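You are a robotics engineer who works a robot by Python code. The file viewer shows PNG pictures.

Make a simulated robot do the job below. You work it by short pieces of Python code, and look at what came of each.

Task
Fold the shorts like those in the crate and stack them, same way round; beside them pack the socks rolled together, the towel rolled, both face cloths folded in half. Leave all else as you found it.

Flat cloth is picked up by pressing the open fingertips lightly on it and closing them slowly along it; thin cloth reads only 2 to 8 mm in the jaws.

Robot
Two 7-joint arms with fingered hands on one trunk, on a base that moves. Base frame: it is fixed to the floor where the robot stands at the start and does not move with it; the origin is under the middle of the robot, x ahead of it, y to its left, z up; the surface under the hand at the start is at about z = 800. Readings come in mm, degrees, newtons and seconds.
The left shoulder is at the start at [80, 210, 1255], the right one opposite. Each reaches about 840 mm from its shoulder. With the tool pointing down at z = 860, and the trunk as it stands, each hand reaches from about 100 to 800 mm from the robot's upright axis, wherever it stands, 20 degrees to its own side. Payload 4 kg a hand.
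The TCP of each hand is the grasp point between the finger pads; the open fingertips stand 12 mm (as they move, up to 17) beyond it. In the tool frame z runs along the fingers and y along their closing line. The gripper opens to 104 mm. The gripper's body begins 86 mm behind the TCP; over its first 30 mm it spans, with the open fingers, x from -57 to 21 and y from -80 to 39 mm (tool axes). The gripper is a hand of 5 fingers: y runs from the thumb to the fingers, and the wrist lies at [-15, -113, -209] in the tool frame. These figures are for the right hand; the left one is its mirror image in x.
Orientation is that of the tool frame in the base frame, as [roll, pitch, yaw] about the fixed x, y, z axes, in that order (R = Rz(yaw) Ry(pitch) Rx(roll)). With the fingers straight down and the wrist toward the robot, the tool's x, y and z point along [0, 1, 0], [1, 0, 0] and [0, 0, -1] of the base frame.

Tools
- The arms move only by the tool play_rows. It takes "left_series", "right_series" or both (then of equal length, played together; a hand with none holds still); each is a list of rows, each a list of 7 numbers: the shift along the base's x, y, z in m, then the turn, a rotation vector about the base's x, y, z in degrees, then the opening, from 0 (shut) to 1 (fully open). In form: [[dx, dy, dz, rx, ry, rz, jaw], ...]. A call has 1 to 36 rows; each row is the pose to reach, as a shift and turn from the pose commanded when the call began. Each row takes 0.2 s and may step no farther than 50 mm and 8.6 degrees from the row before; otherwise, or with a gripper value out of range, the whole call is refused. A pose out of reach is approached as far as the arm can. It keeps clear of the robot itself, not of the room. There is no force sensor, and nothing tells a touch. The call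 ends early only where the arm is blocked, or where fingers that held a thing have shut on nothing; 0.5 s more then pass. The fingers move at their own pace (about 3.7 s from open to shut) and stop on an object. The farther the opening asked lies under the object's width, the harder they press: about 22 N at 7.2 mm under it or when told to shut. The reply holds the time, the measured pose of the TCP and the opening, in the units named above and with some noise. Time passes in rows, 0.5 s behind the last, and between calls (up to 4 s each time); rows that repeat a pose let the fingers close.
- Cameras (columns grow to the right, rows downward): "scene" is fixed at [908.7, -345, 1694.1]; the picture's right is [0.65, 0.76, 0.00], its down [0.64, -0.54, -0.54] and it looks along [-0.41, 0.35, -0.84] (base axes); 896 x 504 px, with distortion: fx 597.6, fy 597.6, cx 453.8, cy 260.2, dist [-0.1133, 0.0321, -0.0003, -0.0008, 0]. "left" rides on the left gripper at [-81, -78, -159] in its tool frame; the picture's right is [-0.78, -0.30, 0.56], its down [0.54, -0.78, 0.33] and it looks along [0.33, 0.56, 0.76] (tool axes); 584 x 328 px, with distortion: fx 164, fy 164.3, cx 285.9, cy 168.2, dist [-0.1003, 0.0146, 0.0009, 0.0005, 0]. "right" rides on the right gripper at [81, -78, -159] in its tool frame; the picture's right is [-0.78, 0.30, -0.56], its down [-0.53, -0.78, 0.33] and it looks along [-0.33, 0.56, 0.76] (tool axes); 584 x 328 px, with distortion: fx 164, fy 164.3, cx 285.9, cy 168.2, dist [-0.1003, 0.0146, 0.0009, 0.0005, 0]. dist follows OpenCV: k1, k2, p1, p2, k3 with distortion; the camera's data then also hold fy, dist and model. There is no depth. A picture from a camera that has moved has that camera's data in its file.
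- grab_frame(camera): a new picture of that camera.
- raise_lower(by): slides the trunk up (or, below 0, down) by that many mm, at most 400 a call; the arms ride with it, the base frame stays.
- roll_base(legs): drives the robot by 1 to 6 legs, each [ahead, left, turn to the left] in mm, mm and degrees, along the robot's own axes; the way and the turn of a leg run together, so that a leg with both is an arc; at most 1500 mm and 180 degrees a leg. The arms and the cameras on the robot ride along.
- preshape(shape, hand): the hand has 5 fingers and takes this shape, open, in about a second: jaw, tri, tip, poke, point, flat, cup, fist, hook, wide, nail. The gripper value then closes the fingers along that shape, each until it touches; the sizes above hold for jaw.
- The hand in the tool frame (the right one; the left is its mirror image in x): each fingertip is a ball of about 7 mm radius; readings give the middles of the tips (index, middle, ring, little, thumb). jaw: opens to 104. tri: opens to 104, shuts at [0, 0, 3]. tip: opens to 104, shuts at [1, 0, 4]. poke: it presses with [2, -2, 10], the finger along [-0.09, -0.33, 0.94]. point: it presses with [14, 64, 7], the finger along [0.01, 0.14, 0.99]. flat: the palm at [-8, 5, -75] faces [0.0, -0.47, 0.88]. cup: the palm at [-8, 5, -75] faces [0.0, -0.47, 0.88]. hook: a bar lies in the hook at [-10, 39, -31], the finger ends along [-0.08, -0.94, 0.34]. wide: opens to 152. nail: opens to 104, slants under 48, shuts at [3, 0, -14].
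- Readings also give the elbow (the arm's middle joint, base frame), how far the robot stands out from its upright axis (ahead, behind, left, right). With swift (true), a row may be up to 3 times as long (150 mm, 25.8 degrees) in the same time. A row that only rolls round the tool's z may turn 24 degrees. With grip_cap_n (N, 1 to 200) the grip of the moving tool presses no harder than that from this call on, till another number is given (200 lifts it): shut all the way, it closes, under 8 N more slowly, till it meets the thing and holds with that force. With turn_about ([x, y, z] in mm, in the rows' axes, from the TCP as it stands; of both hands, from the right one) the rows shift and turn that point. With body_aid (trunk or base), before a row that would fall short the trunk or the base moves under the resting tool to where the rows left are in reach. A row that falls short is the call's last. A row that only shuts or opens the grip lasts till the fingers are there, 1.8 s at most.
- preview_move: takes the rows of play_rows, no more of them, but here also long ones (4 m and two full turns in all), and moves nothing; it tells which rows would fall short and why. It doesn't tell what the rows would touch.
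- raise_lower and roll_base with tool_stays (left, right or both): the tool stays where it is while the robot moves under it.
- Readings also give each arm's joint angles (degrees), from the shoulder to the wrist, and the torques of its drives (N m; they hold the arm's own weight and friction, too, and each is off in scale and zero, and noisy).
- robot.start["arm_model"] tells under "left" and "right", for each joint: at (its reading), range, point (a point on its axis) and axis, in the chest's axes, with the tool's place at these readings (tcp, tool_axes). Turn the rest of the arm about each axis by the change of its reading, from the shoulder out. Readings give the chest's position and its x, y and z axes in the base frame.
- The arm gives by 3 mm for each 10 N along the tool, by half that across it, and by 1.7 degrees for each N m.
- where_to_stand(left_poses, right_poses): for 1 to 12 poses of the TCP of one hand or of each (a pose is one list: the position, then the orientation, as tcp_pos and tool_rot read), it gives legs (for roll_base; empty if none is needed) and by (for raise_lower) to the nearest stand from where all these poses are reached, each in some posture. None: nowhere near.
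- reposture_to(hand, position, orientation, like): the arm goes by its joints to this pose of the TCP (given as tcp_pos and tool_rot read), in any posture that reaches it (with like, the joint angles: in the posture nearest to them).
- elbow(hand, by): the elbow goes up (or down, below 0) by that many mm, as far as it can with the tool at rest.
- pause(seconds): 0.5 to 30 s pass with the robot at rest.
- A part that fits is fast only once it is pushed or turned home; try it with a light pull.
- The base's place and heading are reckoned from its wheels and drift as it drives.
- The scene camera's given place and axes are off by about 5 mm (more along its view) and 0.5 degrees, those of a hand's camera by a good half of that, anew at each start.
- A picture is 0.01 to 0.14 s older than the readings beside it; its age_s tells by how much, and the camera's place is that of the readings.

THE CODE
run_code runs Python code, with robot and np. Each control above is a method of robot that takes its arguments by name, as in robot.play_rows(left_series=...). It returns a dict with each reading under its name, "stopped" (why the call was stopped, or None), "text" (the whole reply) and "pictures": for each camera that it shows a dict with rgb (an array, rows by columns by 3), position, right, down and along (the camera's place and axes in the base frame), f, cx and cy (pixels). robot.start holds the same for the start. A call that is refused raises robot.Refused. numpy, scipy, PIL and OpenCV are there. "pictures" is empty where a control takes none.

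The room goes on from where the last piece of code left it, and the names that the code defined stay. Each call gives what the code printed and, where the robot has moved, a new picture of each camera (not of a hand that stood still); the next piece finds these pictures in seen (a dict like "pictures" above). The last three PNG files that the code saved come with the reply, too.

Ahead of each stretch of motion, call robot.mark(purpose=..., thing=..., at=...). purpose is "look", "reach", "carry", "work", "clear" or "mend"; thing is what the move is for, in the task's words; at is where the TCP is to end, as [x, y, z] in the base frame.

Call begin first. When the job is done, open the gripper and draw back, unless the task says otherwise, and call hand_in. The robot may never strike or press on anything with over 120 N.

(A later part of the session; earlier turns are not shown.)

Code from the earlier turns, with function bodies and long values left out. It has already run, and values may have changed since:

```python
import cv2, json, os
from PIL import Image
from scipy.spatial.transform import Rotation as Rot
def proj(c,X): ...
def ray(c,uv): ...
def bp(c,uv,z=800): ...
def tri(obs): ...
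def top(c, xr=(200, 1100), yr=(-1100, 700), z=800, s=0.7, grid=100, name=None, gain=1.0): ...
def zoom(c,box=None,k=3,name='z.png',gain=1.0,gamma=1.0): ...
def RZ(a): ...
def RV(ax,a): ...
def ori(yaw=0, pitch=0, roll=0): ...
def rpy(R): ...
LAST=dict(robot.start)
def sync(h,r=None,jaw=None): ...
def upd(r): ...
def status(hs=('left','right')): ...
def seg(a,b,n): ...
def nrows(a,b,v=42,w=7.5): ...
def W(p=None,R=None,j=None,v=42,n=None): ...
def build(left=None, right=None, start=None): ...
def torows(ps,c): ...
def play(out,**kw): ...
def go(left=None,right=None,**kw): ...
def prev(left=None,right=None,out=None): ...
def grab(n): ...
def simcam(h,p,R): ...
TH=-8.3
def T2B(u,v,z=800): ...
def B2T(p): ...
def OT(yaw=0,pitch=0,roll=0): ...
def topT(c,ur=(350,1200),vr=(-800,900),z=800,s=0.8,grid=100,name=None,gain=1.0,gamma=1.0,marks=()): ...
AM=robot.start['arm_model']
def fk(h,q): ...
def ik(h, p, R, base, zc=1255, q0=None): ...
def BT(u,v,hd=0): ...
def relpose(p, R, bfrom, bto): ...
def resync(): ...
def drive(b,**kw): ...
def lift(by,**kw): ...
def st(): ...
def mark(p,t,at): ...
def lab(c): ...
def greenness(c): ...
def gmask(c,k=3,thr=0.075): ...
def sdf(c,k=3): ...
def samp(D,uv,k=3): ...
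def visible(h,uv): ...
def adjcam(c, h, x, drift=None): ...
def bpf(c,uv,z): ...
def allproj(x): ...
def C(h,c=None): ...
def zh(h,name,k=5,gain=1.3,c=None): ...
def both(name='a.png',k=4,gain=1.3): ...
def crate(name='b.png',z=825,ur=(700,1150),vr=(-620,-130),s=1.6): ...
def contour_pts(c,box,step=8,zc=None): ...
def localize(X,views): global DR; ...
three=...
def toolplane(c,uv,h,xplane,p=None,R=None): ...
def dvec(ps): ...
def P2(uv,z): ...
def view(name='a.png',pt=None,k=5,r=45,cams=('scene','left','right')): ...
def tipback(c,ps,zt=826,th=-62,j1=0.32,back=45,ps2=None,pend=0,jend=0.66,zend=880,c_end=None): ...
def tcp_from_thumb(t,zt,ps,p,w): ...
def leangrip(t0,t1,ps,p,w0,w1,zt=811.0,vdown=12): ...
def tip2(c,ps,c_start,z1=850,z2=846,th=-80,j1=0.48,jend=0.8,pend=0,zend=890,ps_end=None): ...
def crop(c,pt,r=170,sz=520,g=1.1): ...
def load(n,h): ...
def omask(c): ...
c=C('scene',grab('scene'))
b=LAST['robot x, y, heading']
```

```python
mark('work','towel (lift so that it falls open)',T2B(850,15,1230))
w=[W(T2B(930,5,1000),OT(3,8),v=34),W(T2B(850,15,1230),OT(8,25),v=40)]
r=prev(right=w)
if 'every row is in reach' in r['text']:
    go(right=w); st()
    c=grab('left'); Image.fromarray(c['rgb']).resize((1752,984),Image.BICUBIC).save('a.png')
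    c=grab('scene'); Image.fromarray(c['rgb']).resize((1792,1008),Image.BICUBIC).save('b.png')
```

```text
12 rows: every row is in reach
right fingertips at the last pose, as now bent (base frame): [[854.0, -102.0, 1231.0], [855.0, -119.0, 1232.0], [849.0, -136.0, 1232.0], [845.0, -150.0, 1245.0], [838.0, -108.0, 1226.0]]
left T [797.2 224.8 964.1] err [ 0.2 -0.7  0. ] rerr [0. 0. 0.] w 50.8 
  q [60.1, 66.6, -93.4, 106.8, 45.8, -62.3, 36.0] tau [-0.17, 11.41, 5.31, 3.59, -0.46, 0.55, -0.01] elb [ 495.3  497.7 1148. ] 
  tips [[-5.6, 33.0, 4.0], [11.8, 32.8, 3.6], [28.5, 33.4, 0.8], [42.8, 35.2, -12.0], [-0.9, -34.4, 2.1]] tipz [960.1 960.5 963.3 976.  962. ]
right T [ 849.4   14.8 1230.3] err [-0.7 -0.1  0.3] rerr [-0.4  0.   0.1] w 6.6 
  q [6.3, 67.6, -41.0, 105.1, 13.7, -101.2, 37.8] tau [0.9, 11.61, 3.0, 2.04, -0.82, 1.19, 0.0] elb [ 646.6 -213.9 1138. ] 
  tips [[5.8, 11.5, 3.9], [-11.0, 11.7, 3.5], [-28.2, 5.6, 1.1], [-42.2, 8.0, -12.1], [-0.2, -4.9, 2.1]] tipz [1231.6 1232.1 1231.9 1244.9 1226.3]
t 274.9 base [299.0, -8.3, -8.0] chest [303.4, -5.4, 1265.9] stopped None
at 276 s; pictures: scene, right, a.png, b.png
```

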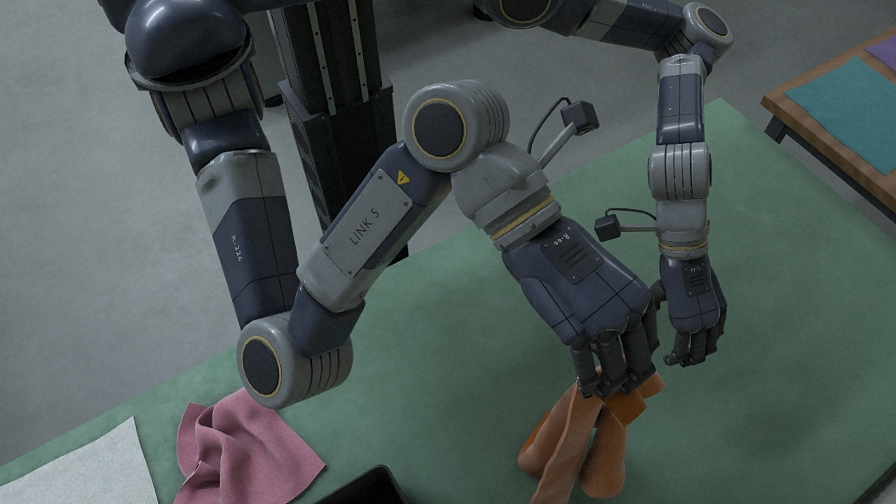

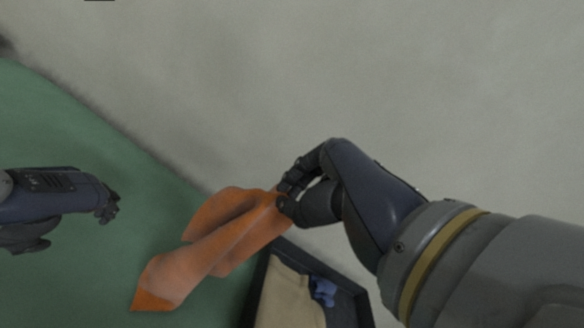

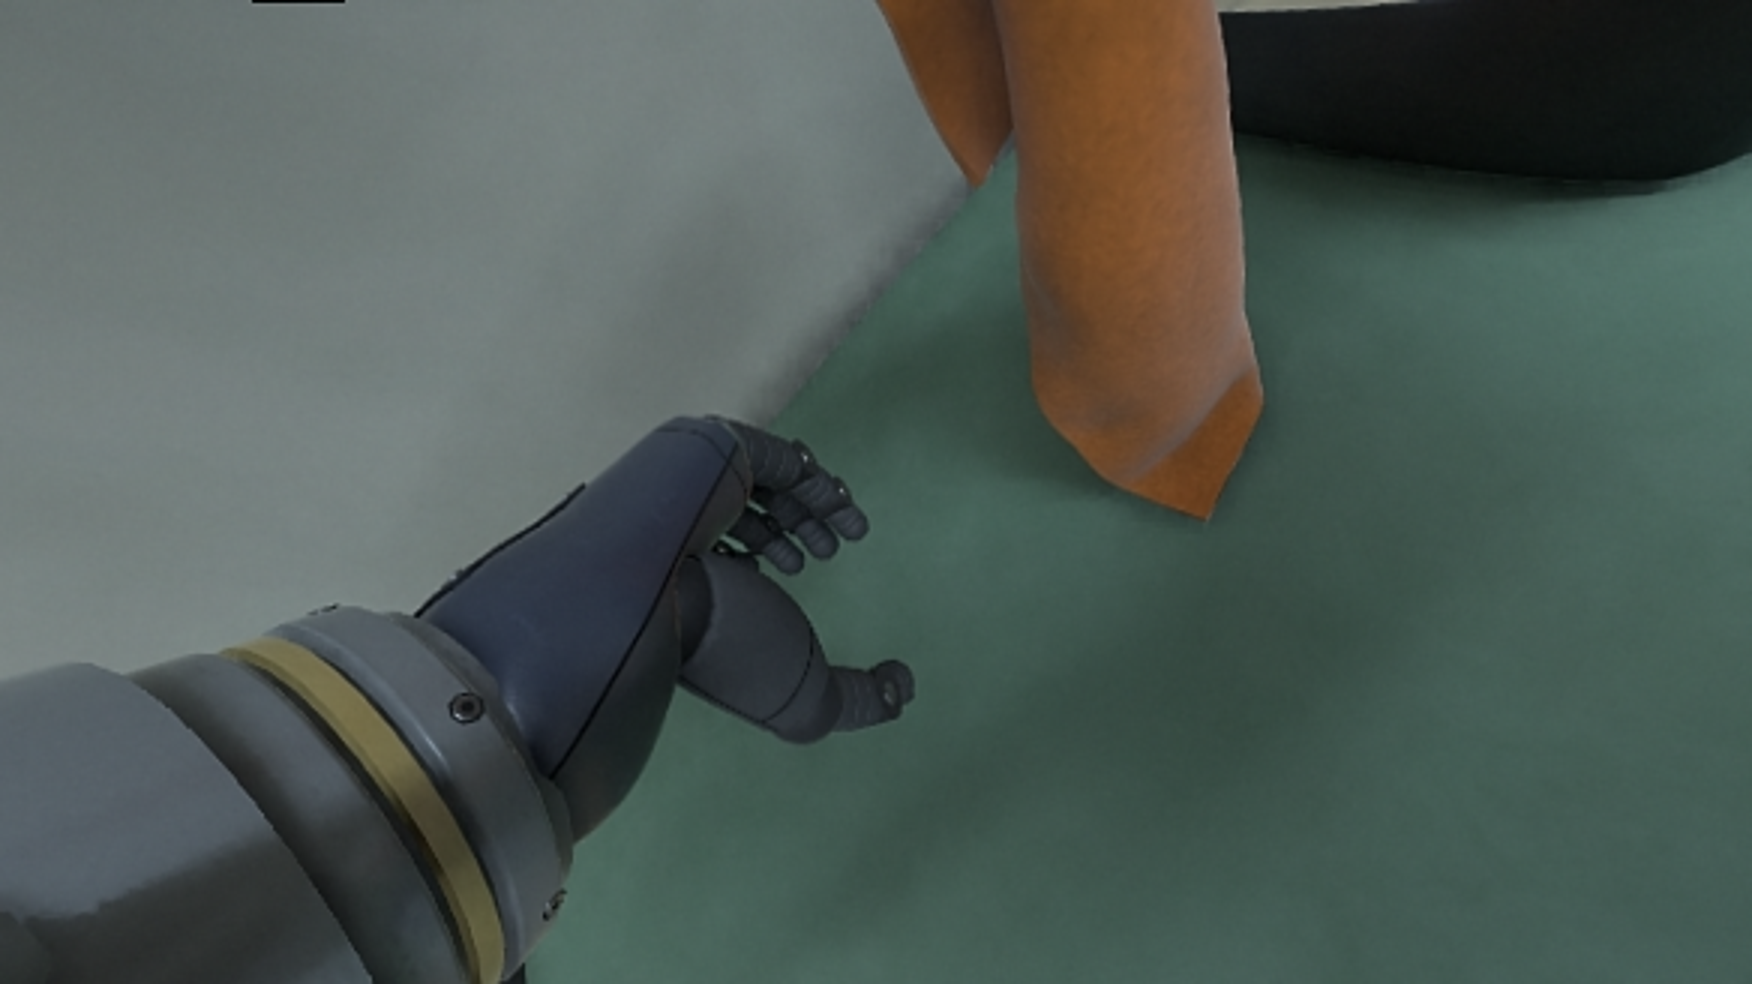

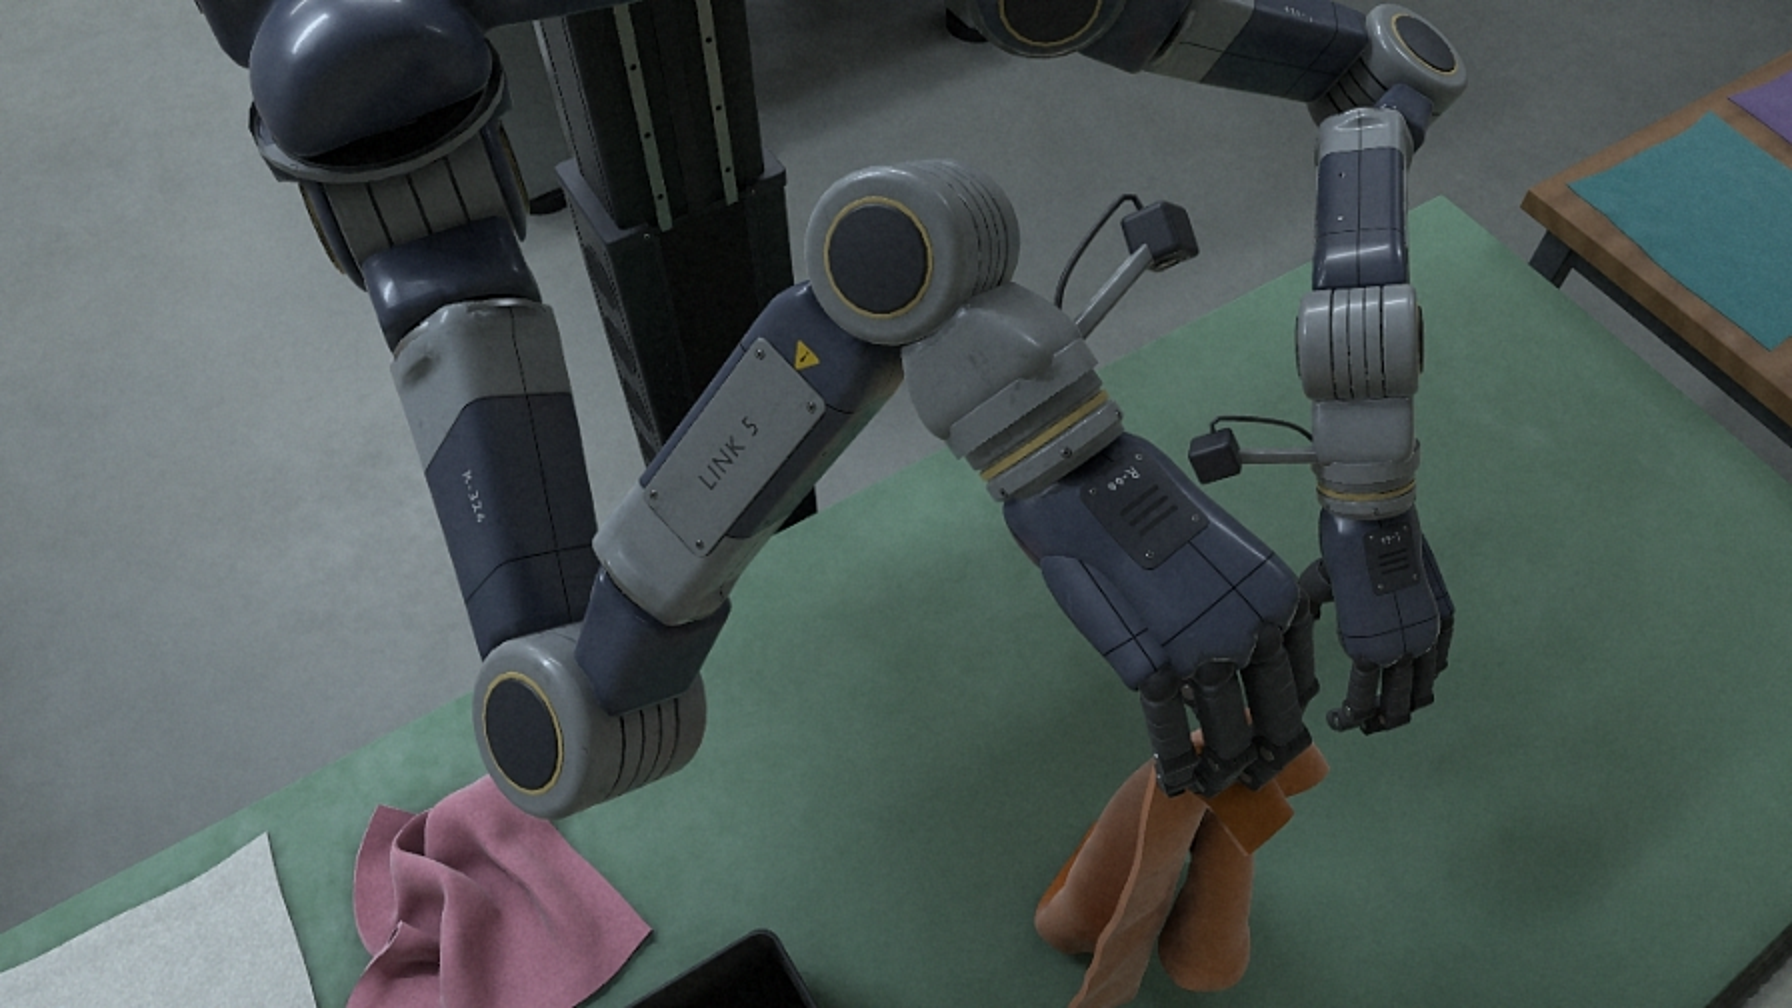

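```python
cl=C('left',grab('left')); cr=C('right',grab('right')); cs=C('scene',grab('scene'))
zoom(cr,(110,160,330,328),k=7,name='a.png',gain=1.4,gamma=0.8)
zoom(cs,(490,330,720,504),k=6,name='b.png',gain=1.4,gamma=0.8)
zoom(cl,(270,0,450,190),k=6,name='c.png',gain=1.2,gamma=0.8)
for a,b in [((325,62),(181,240)),((402,173),(130,310))]:
    X,e=tri([(cl,a),(cr,b)]); print(B2T(X),e,proj(cs,X))
print(B2T(cl['position']),B2T(cr['position']))
```

```text
[ 864.6   81.9 1002.8] [0.4, 0.4] [618.71811005 418.37162436]
[774.2  80.1 782.8] [1.6, 1.6] [548.5496459 417.4567758]
[ 702.9  167.  1121.1] [ 710.4   71.7 1337.7]
at 279 s; pictures: a.png, b.png, c.png
```

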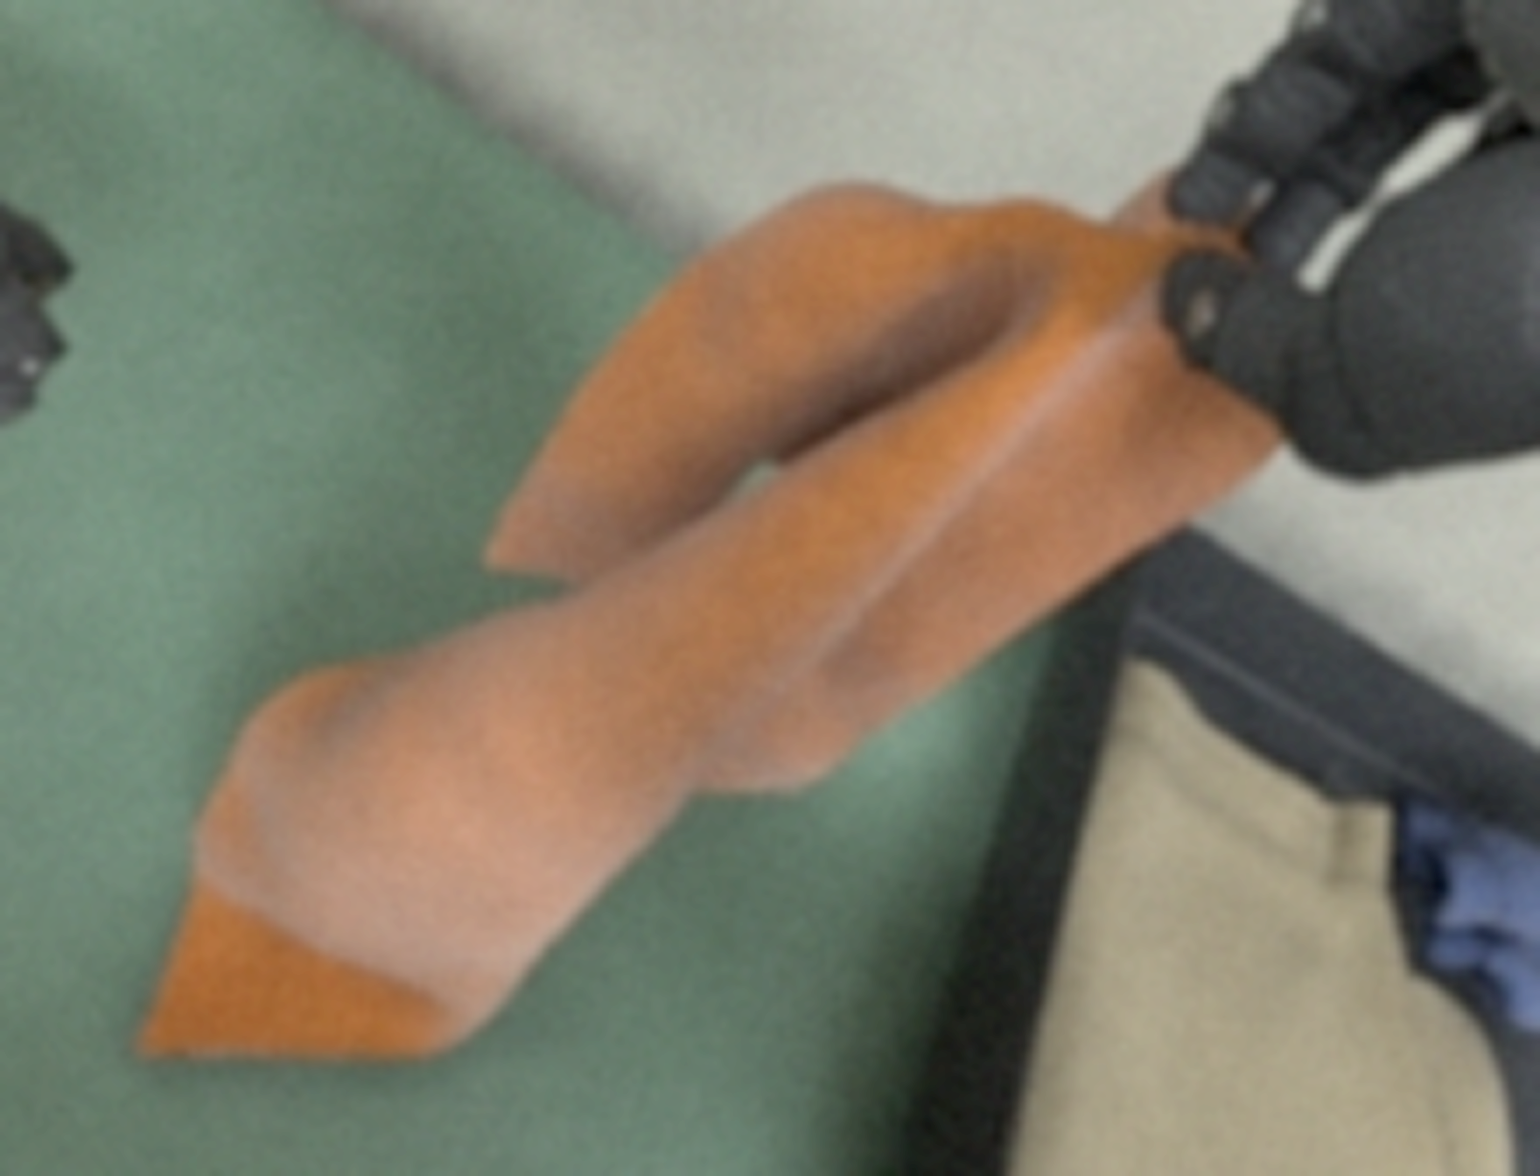

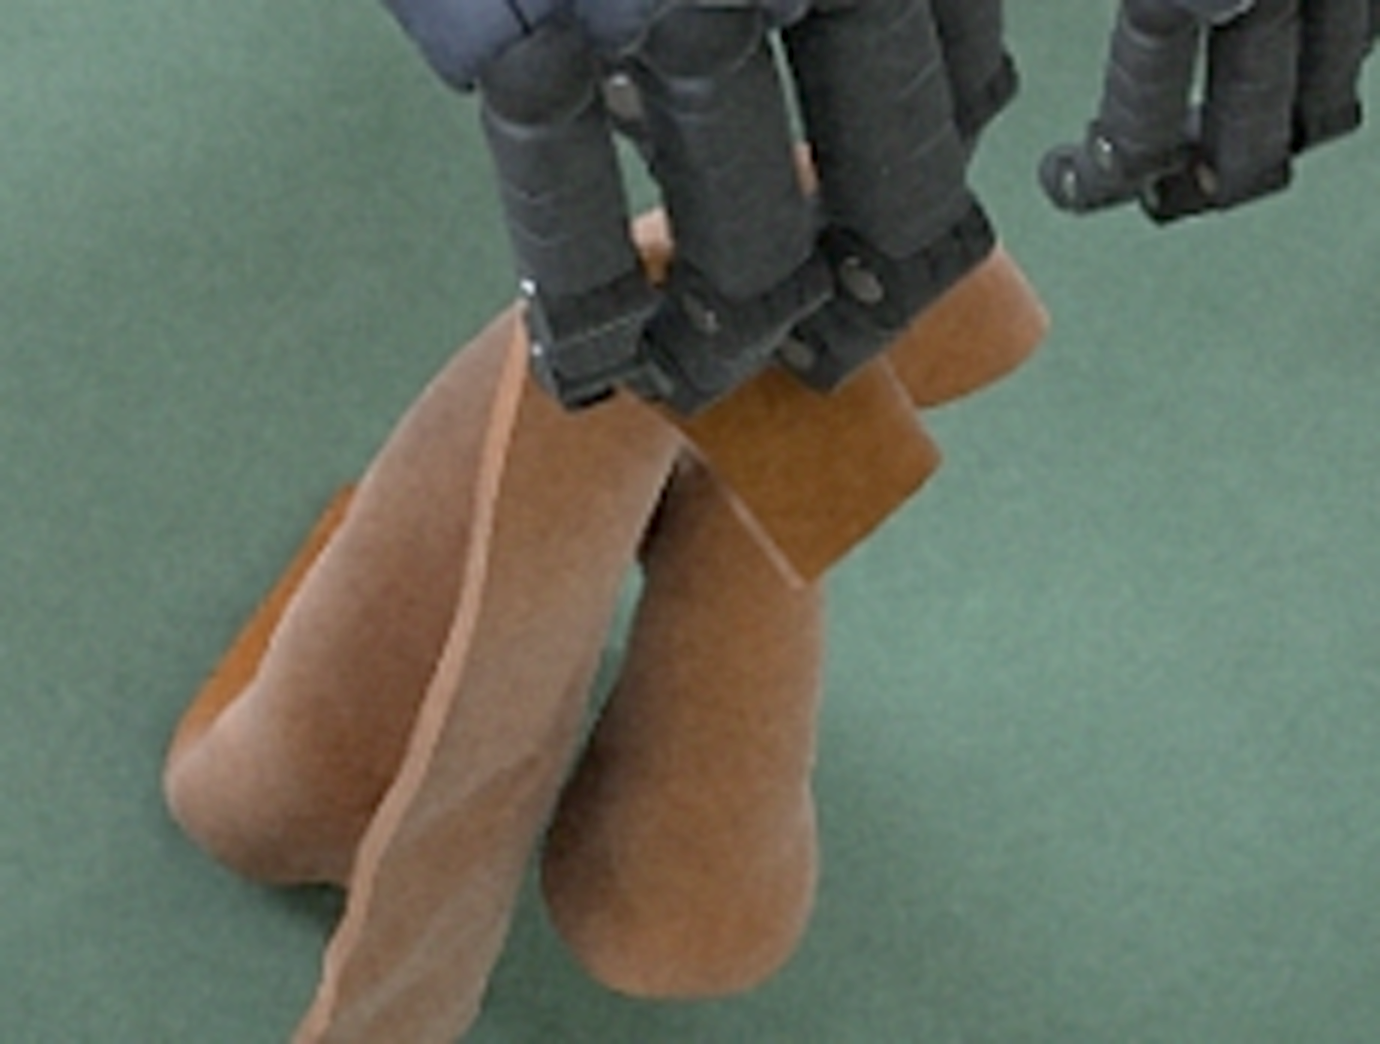

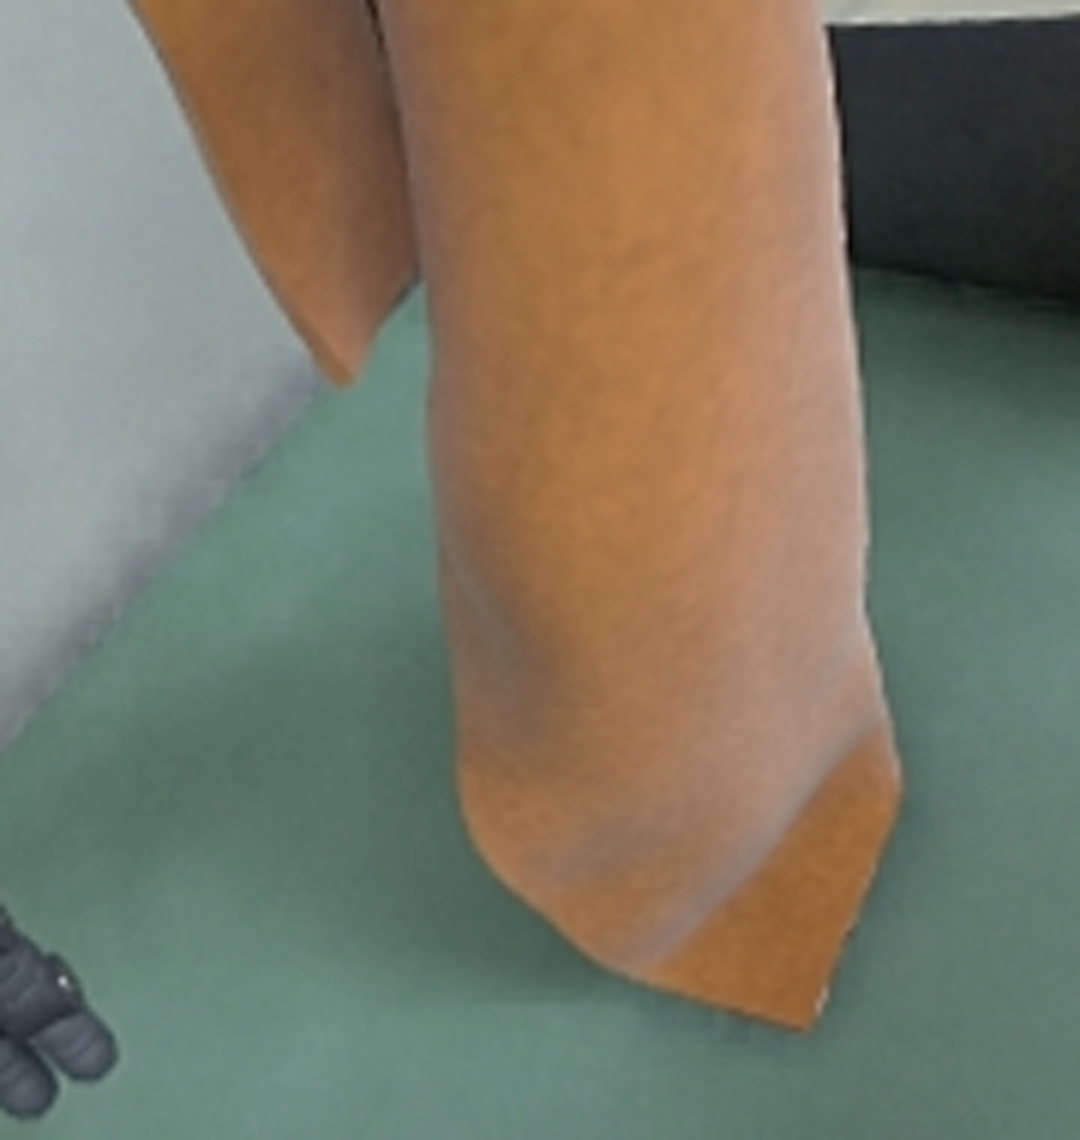

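```python
def line3(c1,a1,b1,c2,a2,b2):
    n1=np.cross(ray(c1,a1)[0],ray(c1,b1)[0]); n2=np.cross(ray(c2,a2)[0],ray(c2,b2)[0]); d=np.cross(n1,n2); d/=np.linalg.norm(d)
    return np.round(RZ(-TH).apply(d),2), round(float(np.degrees(np.arccos(abs(n1@n2)/np.linalg.norm(n1)/np.linalg.norm(n2)))),1)
R_=lambda x,y:(110+(x+0.5)/7-0.5,160+(y+0.5)/7-0.5); L_=lambda x,y:(270+(x+0.5)/6-0.5,(y+0.5)/6-0.5)
A,e=tri([(cl,L_(345,388)),(cr,R_(487,566))]); print('A',B2T(A),e)
print('long edge',line3(cl,L_(350,380),L_(418,275),cr,R_(490,567),R_(583,583)))
print('short edge',line3(cl,L_(335,383),L_(220,190),cr,R_(487,555),R_(590,370)))
# short edge curve by epipolar matching
def curve(c1,pts1,c2,pts2):
    P2_=np.vstack([np.linspace(pts2[i],pts2[i+1],30) for i in range(len(pts2)-1)])
    for p in pts1:
        best=min((tri([(c1,p),(c2,q)]) for q in P2_),key=lambda t:t[1][0]); print(B2T(best[0]),best[1])
curve(cl,[L_(300,335),L_(255,265),L_(215,185),L_(170,85),L_(130,0)],cr,[R_(487,560),R_(530,470),R_(590,370),R_(660,290),R_(740,235),R_(830,185),R_(900,190)])
# visual hull slices
def hull(cams,zs,ur,vr,s=2):
    ims=[]
    for z in zs:
        U,V=np.meshgrid(np.arange(ur[1],ur[0],-1/s),np.arange(vr[1],vr[0],-1/s),indexing='ij')
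        X=RZ(TH).apply(np.stack([U.ravel(),V.ravel(),np.full(U.size,z)],1)); im=np.zeros((U.size,3),np.uint8)
        for k,c in enumerate(cams):
            uv=proj(c,X); ok=np.isfinite(uv).all(1); uv=np.round(np.nan_to_num(uv)).astype(int); H,W_=c['rgb'].shape[:2]
            ok&=(uv[:,0]>=0)&(uv[:,0]<W_)&(uv[:,1]>=0)&(uv[:,1]<H)
            f=cv2.GaussianBlur(c['rgb'].astype(np.float32),(3,3),0); m=f[...,0]>1.15*f[...,1]+2
            im[:,k]=np.where(ok,np.where(m[uv[:,1].clip(0,H-1),uv[:,0].clip(0,W_-1)],230,0),110)
        im=np.ascontiguousarray(im.reshape(U.shape+(3,)))
        for u in range(int(np.ceil(ur[0]/50)*50),ur[1],50): y=int((ur[1]-u)*s); cv2.line(im,(0,y),(im.shape[1],y),(90,90,90),1); cv2.putText(im,str(u),(0,y),0,0.4,(255,255,255))
        for v in range(int(np.ceil(vr[0]/50)*50),vr[1],50): x=int((vr[1]-v)*s); cv2.line(im,(x,0),(x,im.shape[0]),(90,90,90),1); cv2.putText(im,str(v),(x,im.shape[0]-4),0,0.4,(255,255,255))
        cv2.putText(im,'z=%d'%z,(40,20),0,0.6,(255,255,255)); ims.append(im)
    return np.hstack(ims)
Image.fromarray(hull([cl,cr,cs],[970,1005,1030,1060],(740,980),(-60,150))).save('a.png')
```

```text
A [ 862.    83.3 1001.3] [0.7, 0.7]
long edge (array([-0.48,  0.85,  0.23]), 25.6)
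short edge (array([0.03, 0.05, 1.  ]), 35.8)
[ 862.5   85.6 1015.5] [0.1, 0.1]
[ 863.4   86.7 1030.9] [0.1, 0.1]
[ 861.4   87.5 1046.5] [0.1, 0.1]
[ 858.4   87.8 1063. ] [0.1, 0.1]
[ 856.6   87.9 1075.2] [0.0, 0.0]
at 279 s; pictures: a.png
```

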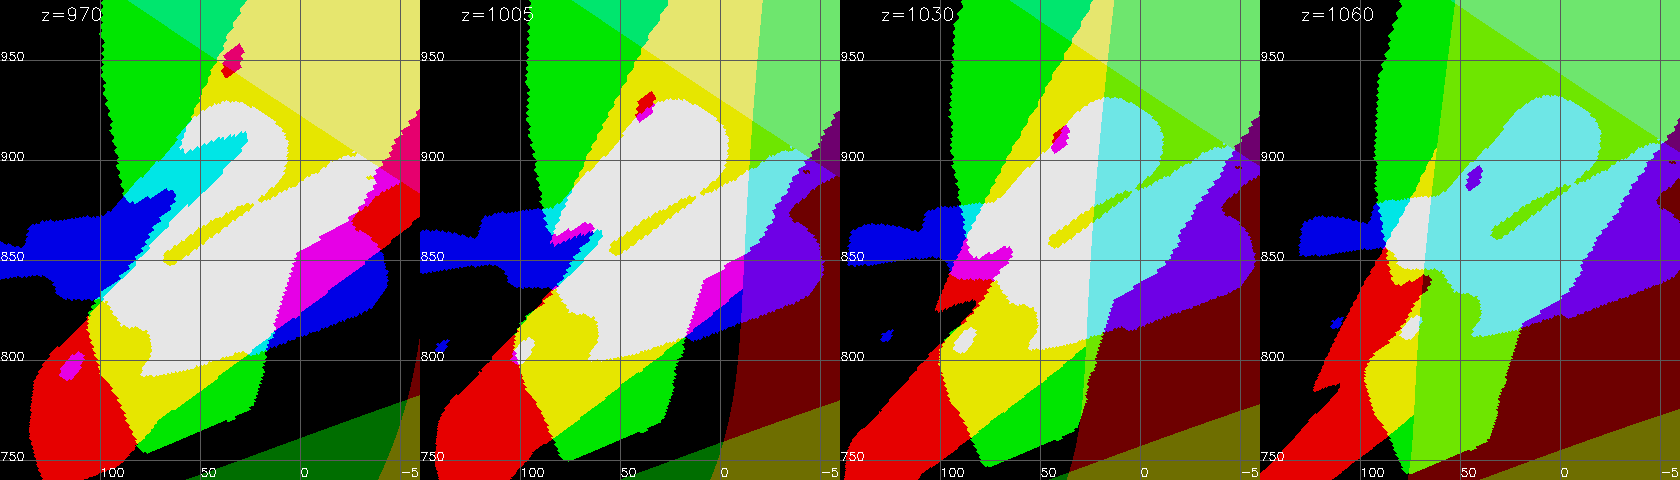

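```python
def Rzy(z,y):
    z=np.array(z,float); z/=np.linalg.norm(z); y=np.array(y,float); y-=z*(y@z); y/=np.linalg.norm(y)
    return RZ(TH)*Rot.from_matrix(np.stack([np.cross(y,z),y,z],1))
RL=Rzy([0.27,-0.94,-0.22],[0.96,0.27,0])
zl=RZ(-TH).apply(RL.apply([0,0,1])); yl=RZ(-TH).apply(RL.apply([0,1,0]))
G=np.array([874,63,1024.])
pre=G+8*yl-62*zl
b=LAST['robot x, y, heading']
print(pre,ik('left',T2B(*pre),RL,b,1267,LAST['left_joint angles']),ik('left',T2B(*G),RL,b,1267,LAST['left_joint angles']))
w=[W(T2B(*pre),RL,0.37,v=30)]
r=prev(left=w)
if 'every row is in reach' in r['text']:
    mark('reach','towel (second corner)',T2B(*G))
    go(left=w,grip_cap_n=10); st()
    view('c.png',T2B(*G),r=70)
```

```text
[ 864.99054342  123.34425499 1037.61618822] (array([ 50.,  18., -53.,  93.,  69., -40.,  29.]), 0.0, array([413.4, 318.4, 977.9]), array([ 698.7,  291.5, 1068.8])) (array([ 45.,  21., -62.,  90.,  61., -27.,  40.]), 0.0, array([432.5, 329.1, 984. ]), array([ 707.7,  231.1, 1055.2]))
11 rows: every row is in reach
left fingertips at the last pose, as now bent (base frame): [[907.0, -5.0, 1043.0], [906.0, -1.0, 1027.0], [906.0, 6.0, 1011.0], [905.0, 22.0, 999.0], [840.0, -11.0, 1038.0]]
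left T [ 864.4  122.1 1038.8] err [-0.7 -1.2  1.2] rerr [ 0.  -0.  -0.2] w 38.6 
  q [65.7, 31.8, -81.5, 94.7, 75.1, -25.1, 38.5] tau [-0.04, 8.51, 3.83, 7.64, 0.37, 0.73, -0.09] elb [ 422.   398.1 1010. ] 
  tips [[-5.9, 26.5, 4.0], [10.7, 26.6, 4.0], [27.7, 27.4, 1.0], [41.5, 29.0, -12.3], [-0.2, -27.2, 3.1]] tipz [1043.7 1027.5 1011.6 1001.1 1038.3]
right T [ 849.3   14.6 1230.2] err [-0.8 -0.3  0.2] rerr [-0.3  0.   0.2] w 6.6 
  q [6.4, 67.4, -41.1, 105.1, 13.6, -101.0, 37.8] tau [0.78, 12.01, 3.03, 2.23, -0.82, 1.1, 0.0] elb [ 646.6 -213.9 1138. ] 
  tips [[5.8, 11.5, 3.9], [-11.0, 11.7, 3.5], [-28.2, 5.6, 1.1], [-42.2, 8.0, -12.1], [-0.2, -4.9, 2.1]] tipz [1231.5 1232.  1231.7 1244.8 1226.2]
t 282.2 base [299.0, -8.3, -8.0] chest [303.0, -5.6, 1266.8] stopped None
at 282 s; pictures: scene, left, c.png
```

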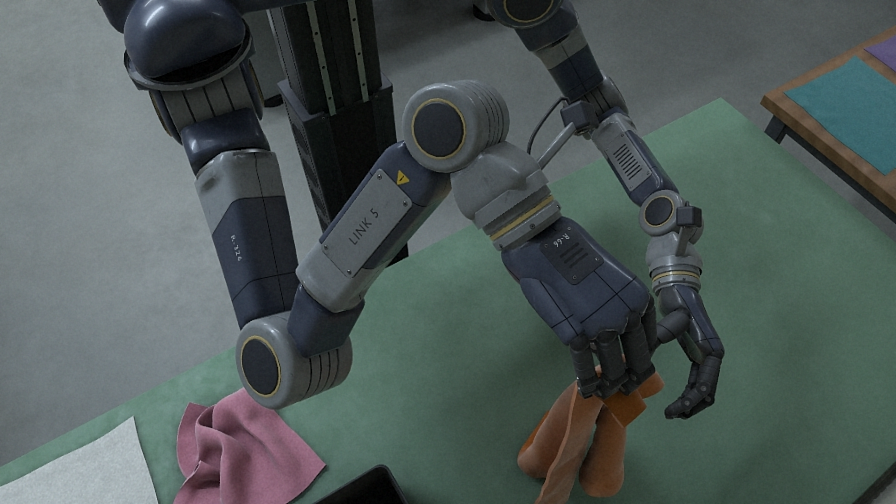

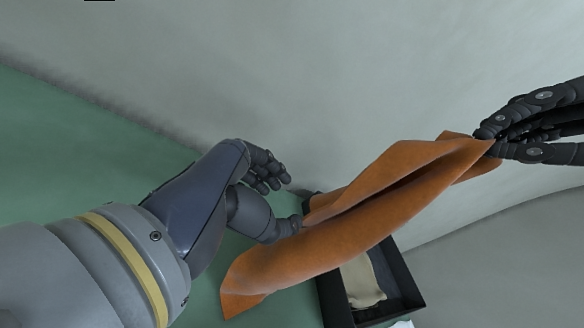

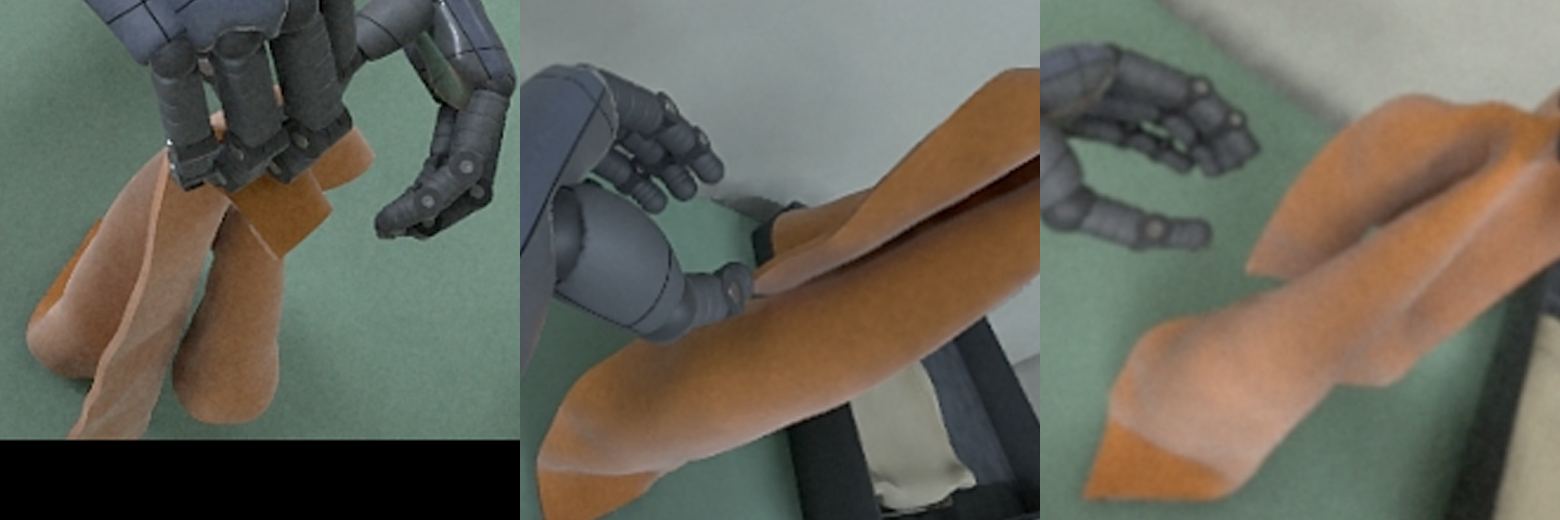

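```python
cl2=C('left',grab('left')); cr=C('right',grab('right'))
def ov(c,box,k,pts,name=None,gain=1.3):
    im=cv2.resize(np.ascontiguousarray(c['rgb'][box[1]:box[3],box[0]:box[2]]),None,fx=k,fy=k,interpolation=cv2.INTER_CUBIC); im=np.clip(255*(im/255.*gain)**0.8,0,255).astype(np.uint8)
    for p,col in pts:
        uv=proj(c,T2B(*p))
        if np.isfinite(uv).all(): cv2.circle(im,(int((uv[0]-box[0]+0.5)*k),int((uv[1]-box[1]+0.5)*k)),4,col,-1)
    if name: Image.fromarray(im).save(name)
    return im
pts=[((862,83.3,1001.3),(255,0,0)),((862.5,85.6,1015),(255,0,0)),((863.4,86.7,1031),(255,0,0)),((861.4,87.5,1046),(255,0,0)),((856.6,87.9,1075),(255,0,0)),(G,(0,255,0)),(G-19*yl,(0,0,255)),(G+34*yl,(0,255,255))]
ov(cl2,(250,140,420,280),8,pts,'a.png'); ov(cr,(140,160,300,290),8,pts,'b.png');
```

```text
at 282 s; pictures: a.png, b.png
```

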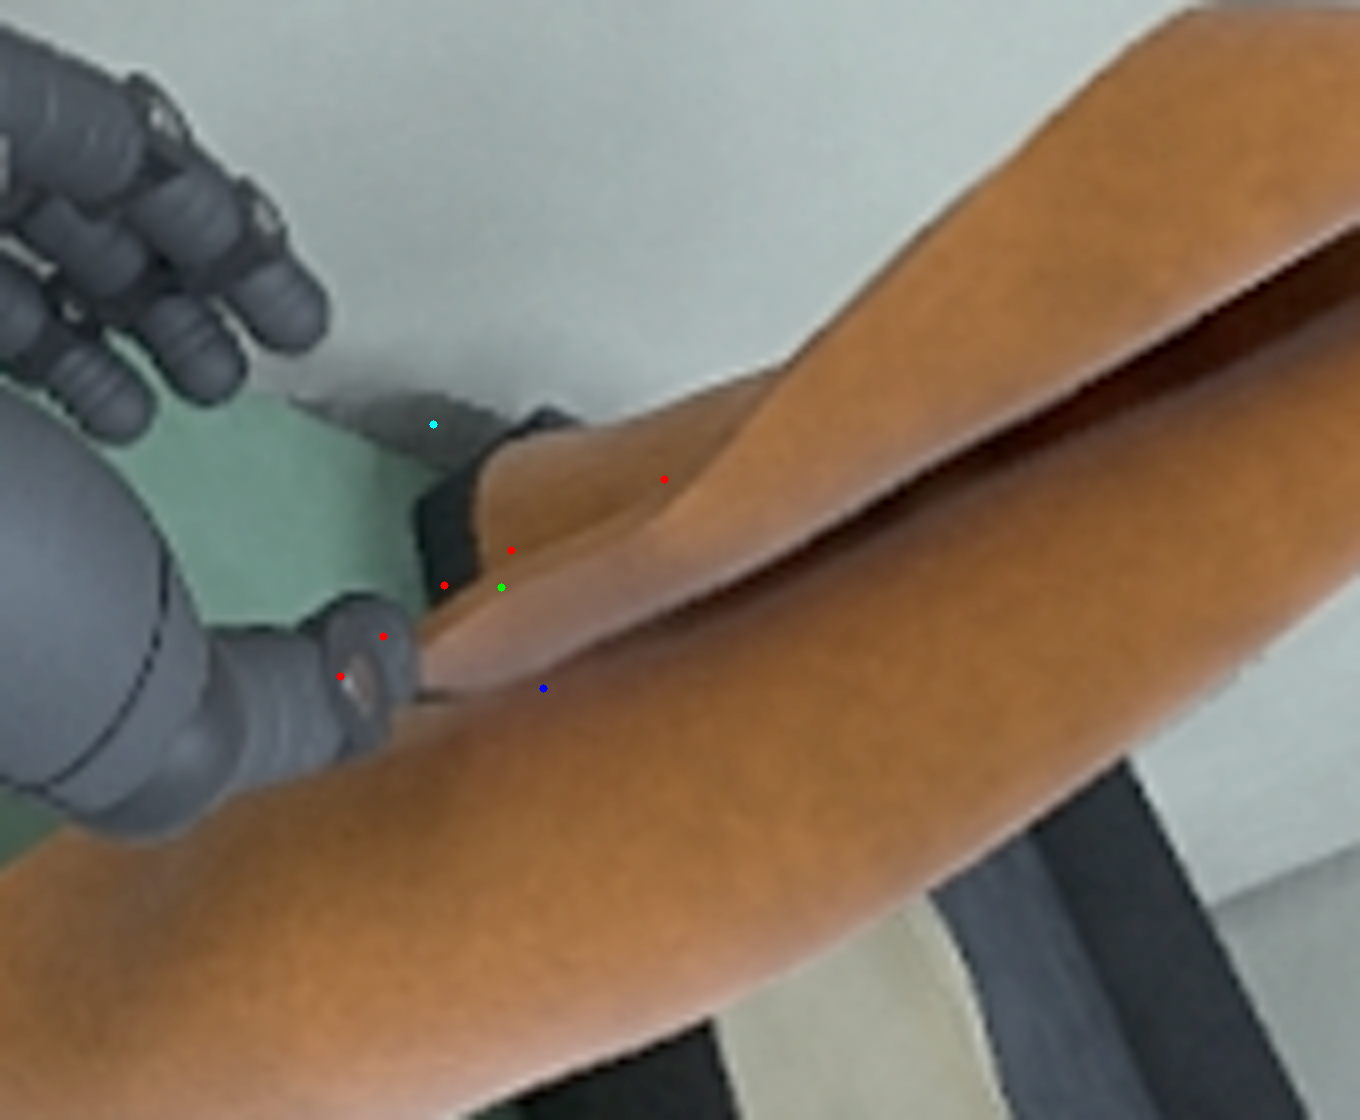

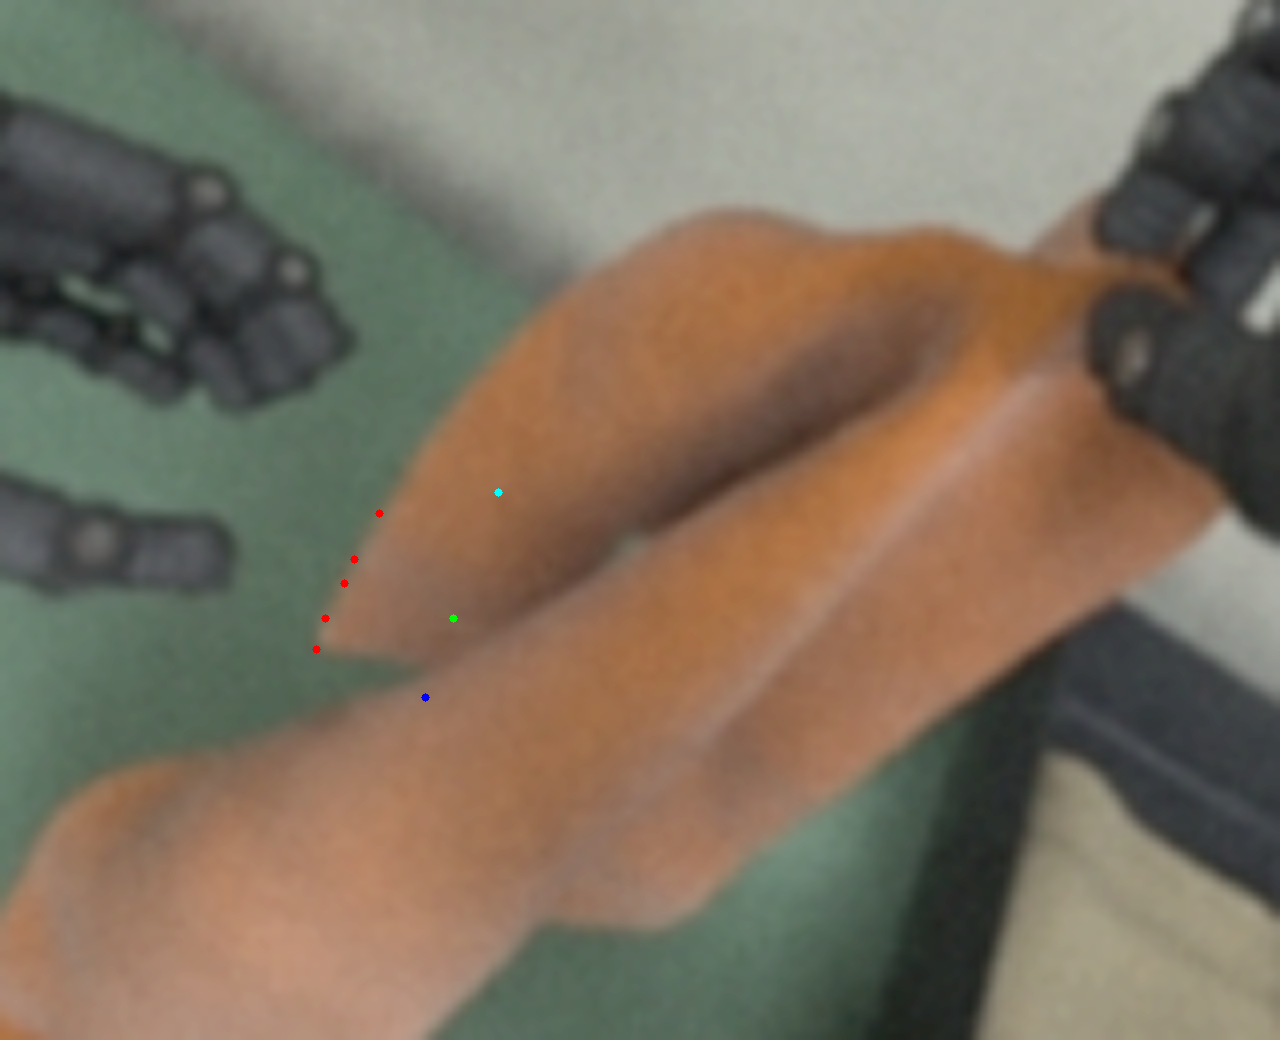

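```python
G=np.array([873,62,1025.])
w=[W(T2B(*(G+2*yl-24*zl)),v=16),W(T2B(*(G+6*yl)),v=10),W(T2B(*G),j=0,n=6),W(j=0,n=3)]
go(left=w,grip_cap_n=10); st()
view('c.png',T2B(*G),r=70)
```

```text
left T [ 872.8   61.3 1025.8] err [-0.3 -0.6  0.8] rerr [ 0.1 -0.1 -0.2] w 3.6 
  q [51.9, 27.0, -75.1, 91.8, 57.8, -21.4, 50.3] tau [-0.06, 7.6, 2.92, 8.26, 0.22, 0.94, -0.05] elb [442.1 363.6 997. ] 
  tips [[-5.6, 9.4, 3.9], [11.2, 9.4, 3.4], [28.2, 4.4, 1.3], [43.0, 6.0, -11.5], [-0.6, -4.5, 2.5]] tipz [1030.4 1014.2  998.   986.4 1025.8]
right T [ 849.3   14.4 1230.1] err [-0.8 -0.5  0.1] rerr [-0.3  0.   0.2] w 6.6 
  q [6.4, 67.4, -41.1, 105.1, 13.6, -101.0, 37.8] tau [0.79, 12.02, 3.0, 2.25, -0.83, 1.13, 0.0] elb [ 646.6 -213.9 1138. ] 
  tips [[5.8, 11.5, 3.9], [-11.0, 11.7, 3.5], [-28.2, 5.6, 1.1], [-42.2, 8.0, -12.1], [-0.2, -4.9, 2.1]] tipz [1231.4 1231.9 1231.6 1244.7 1226.1]
t 286.4 base [299.0, -8.3, -8.0] chest [303.1, -5.8, 1266.8] stopped None
at 286 s; pictures: scene, left, c.png
```

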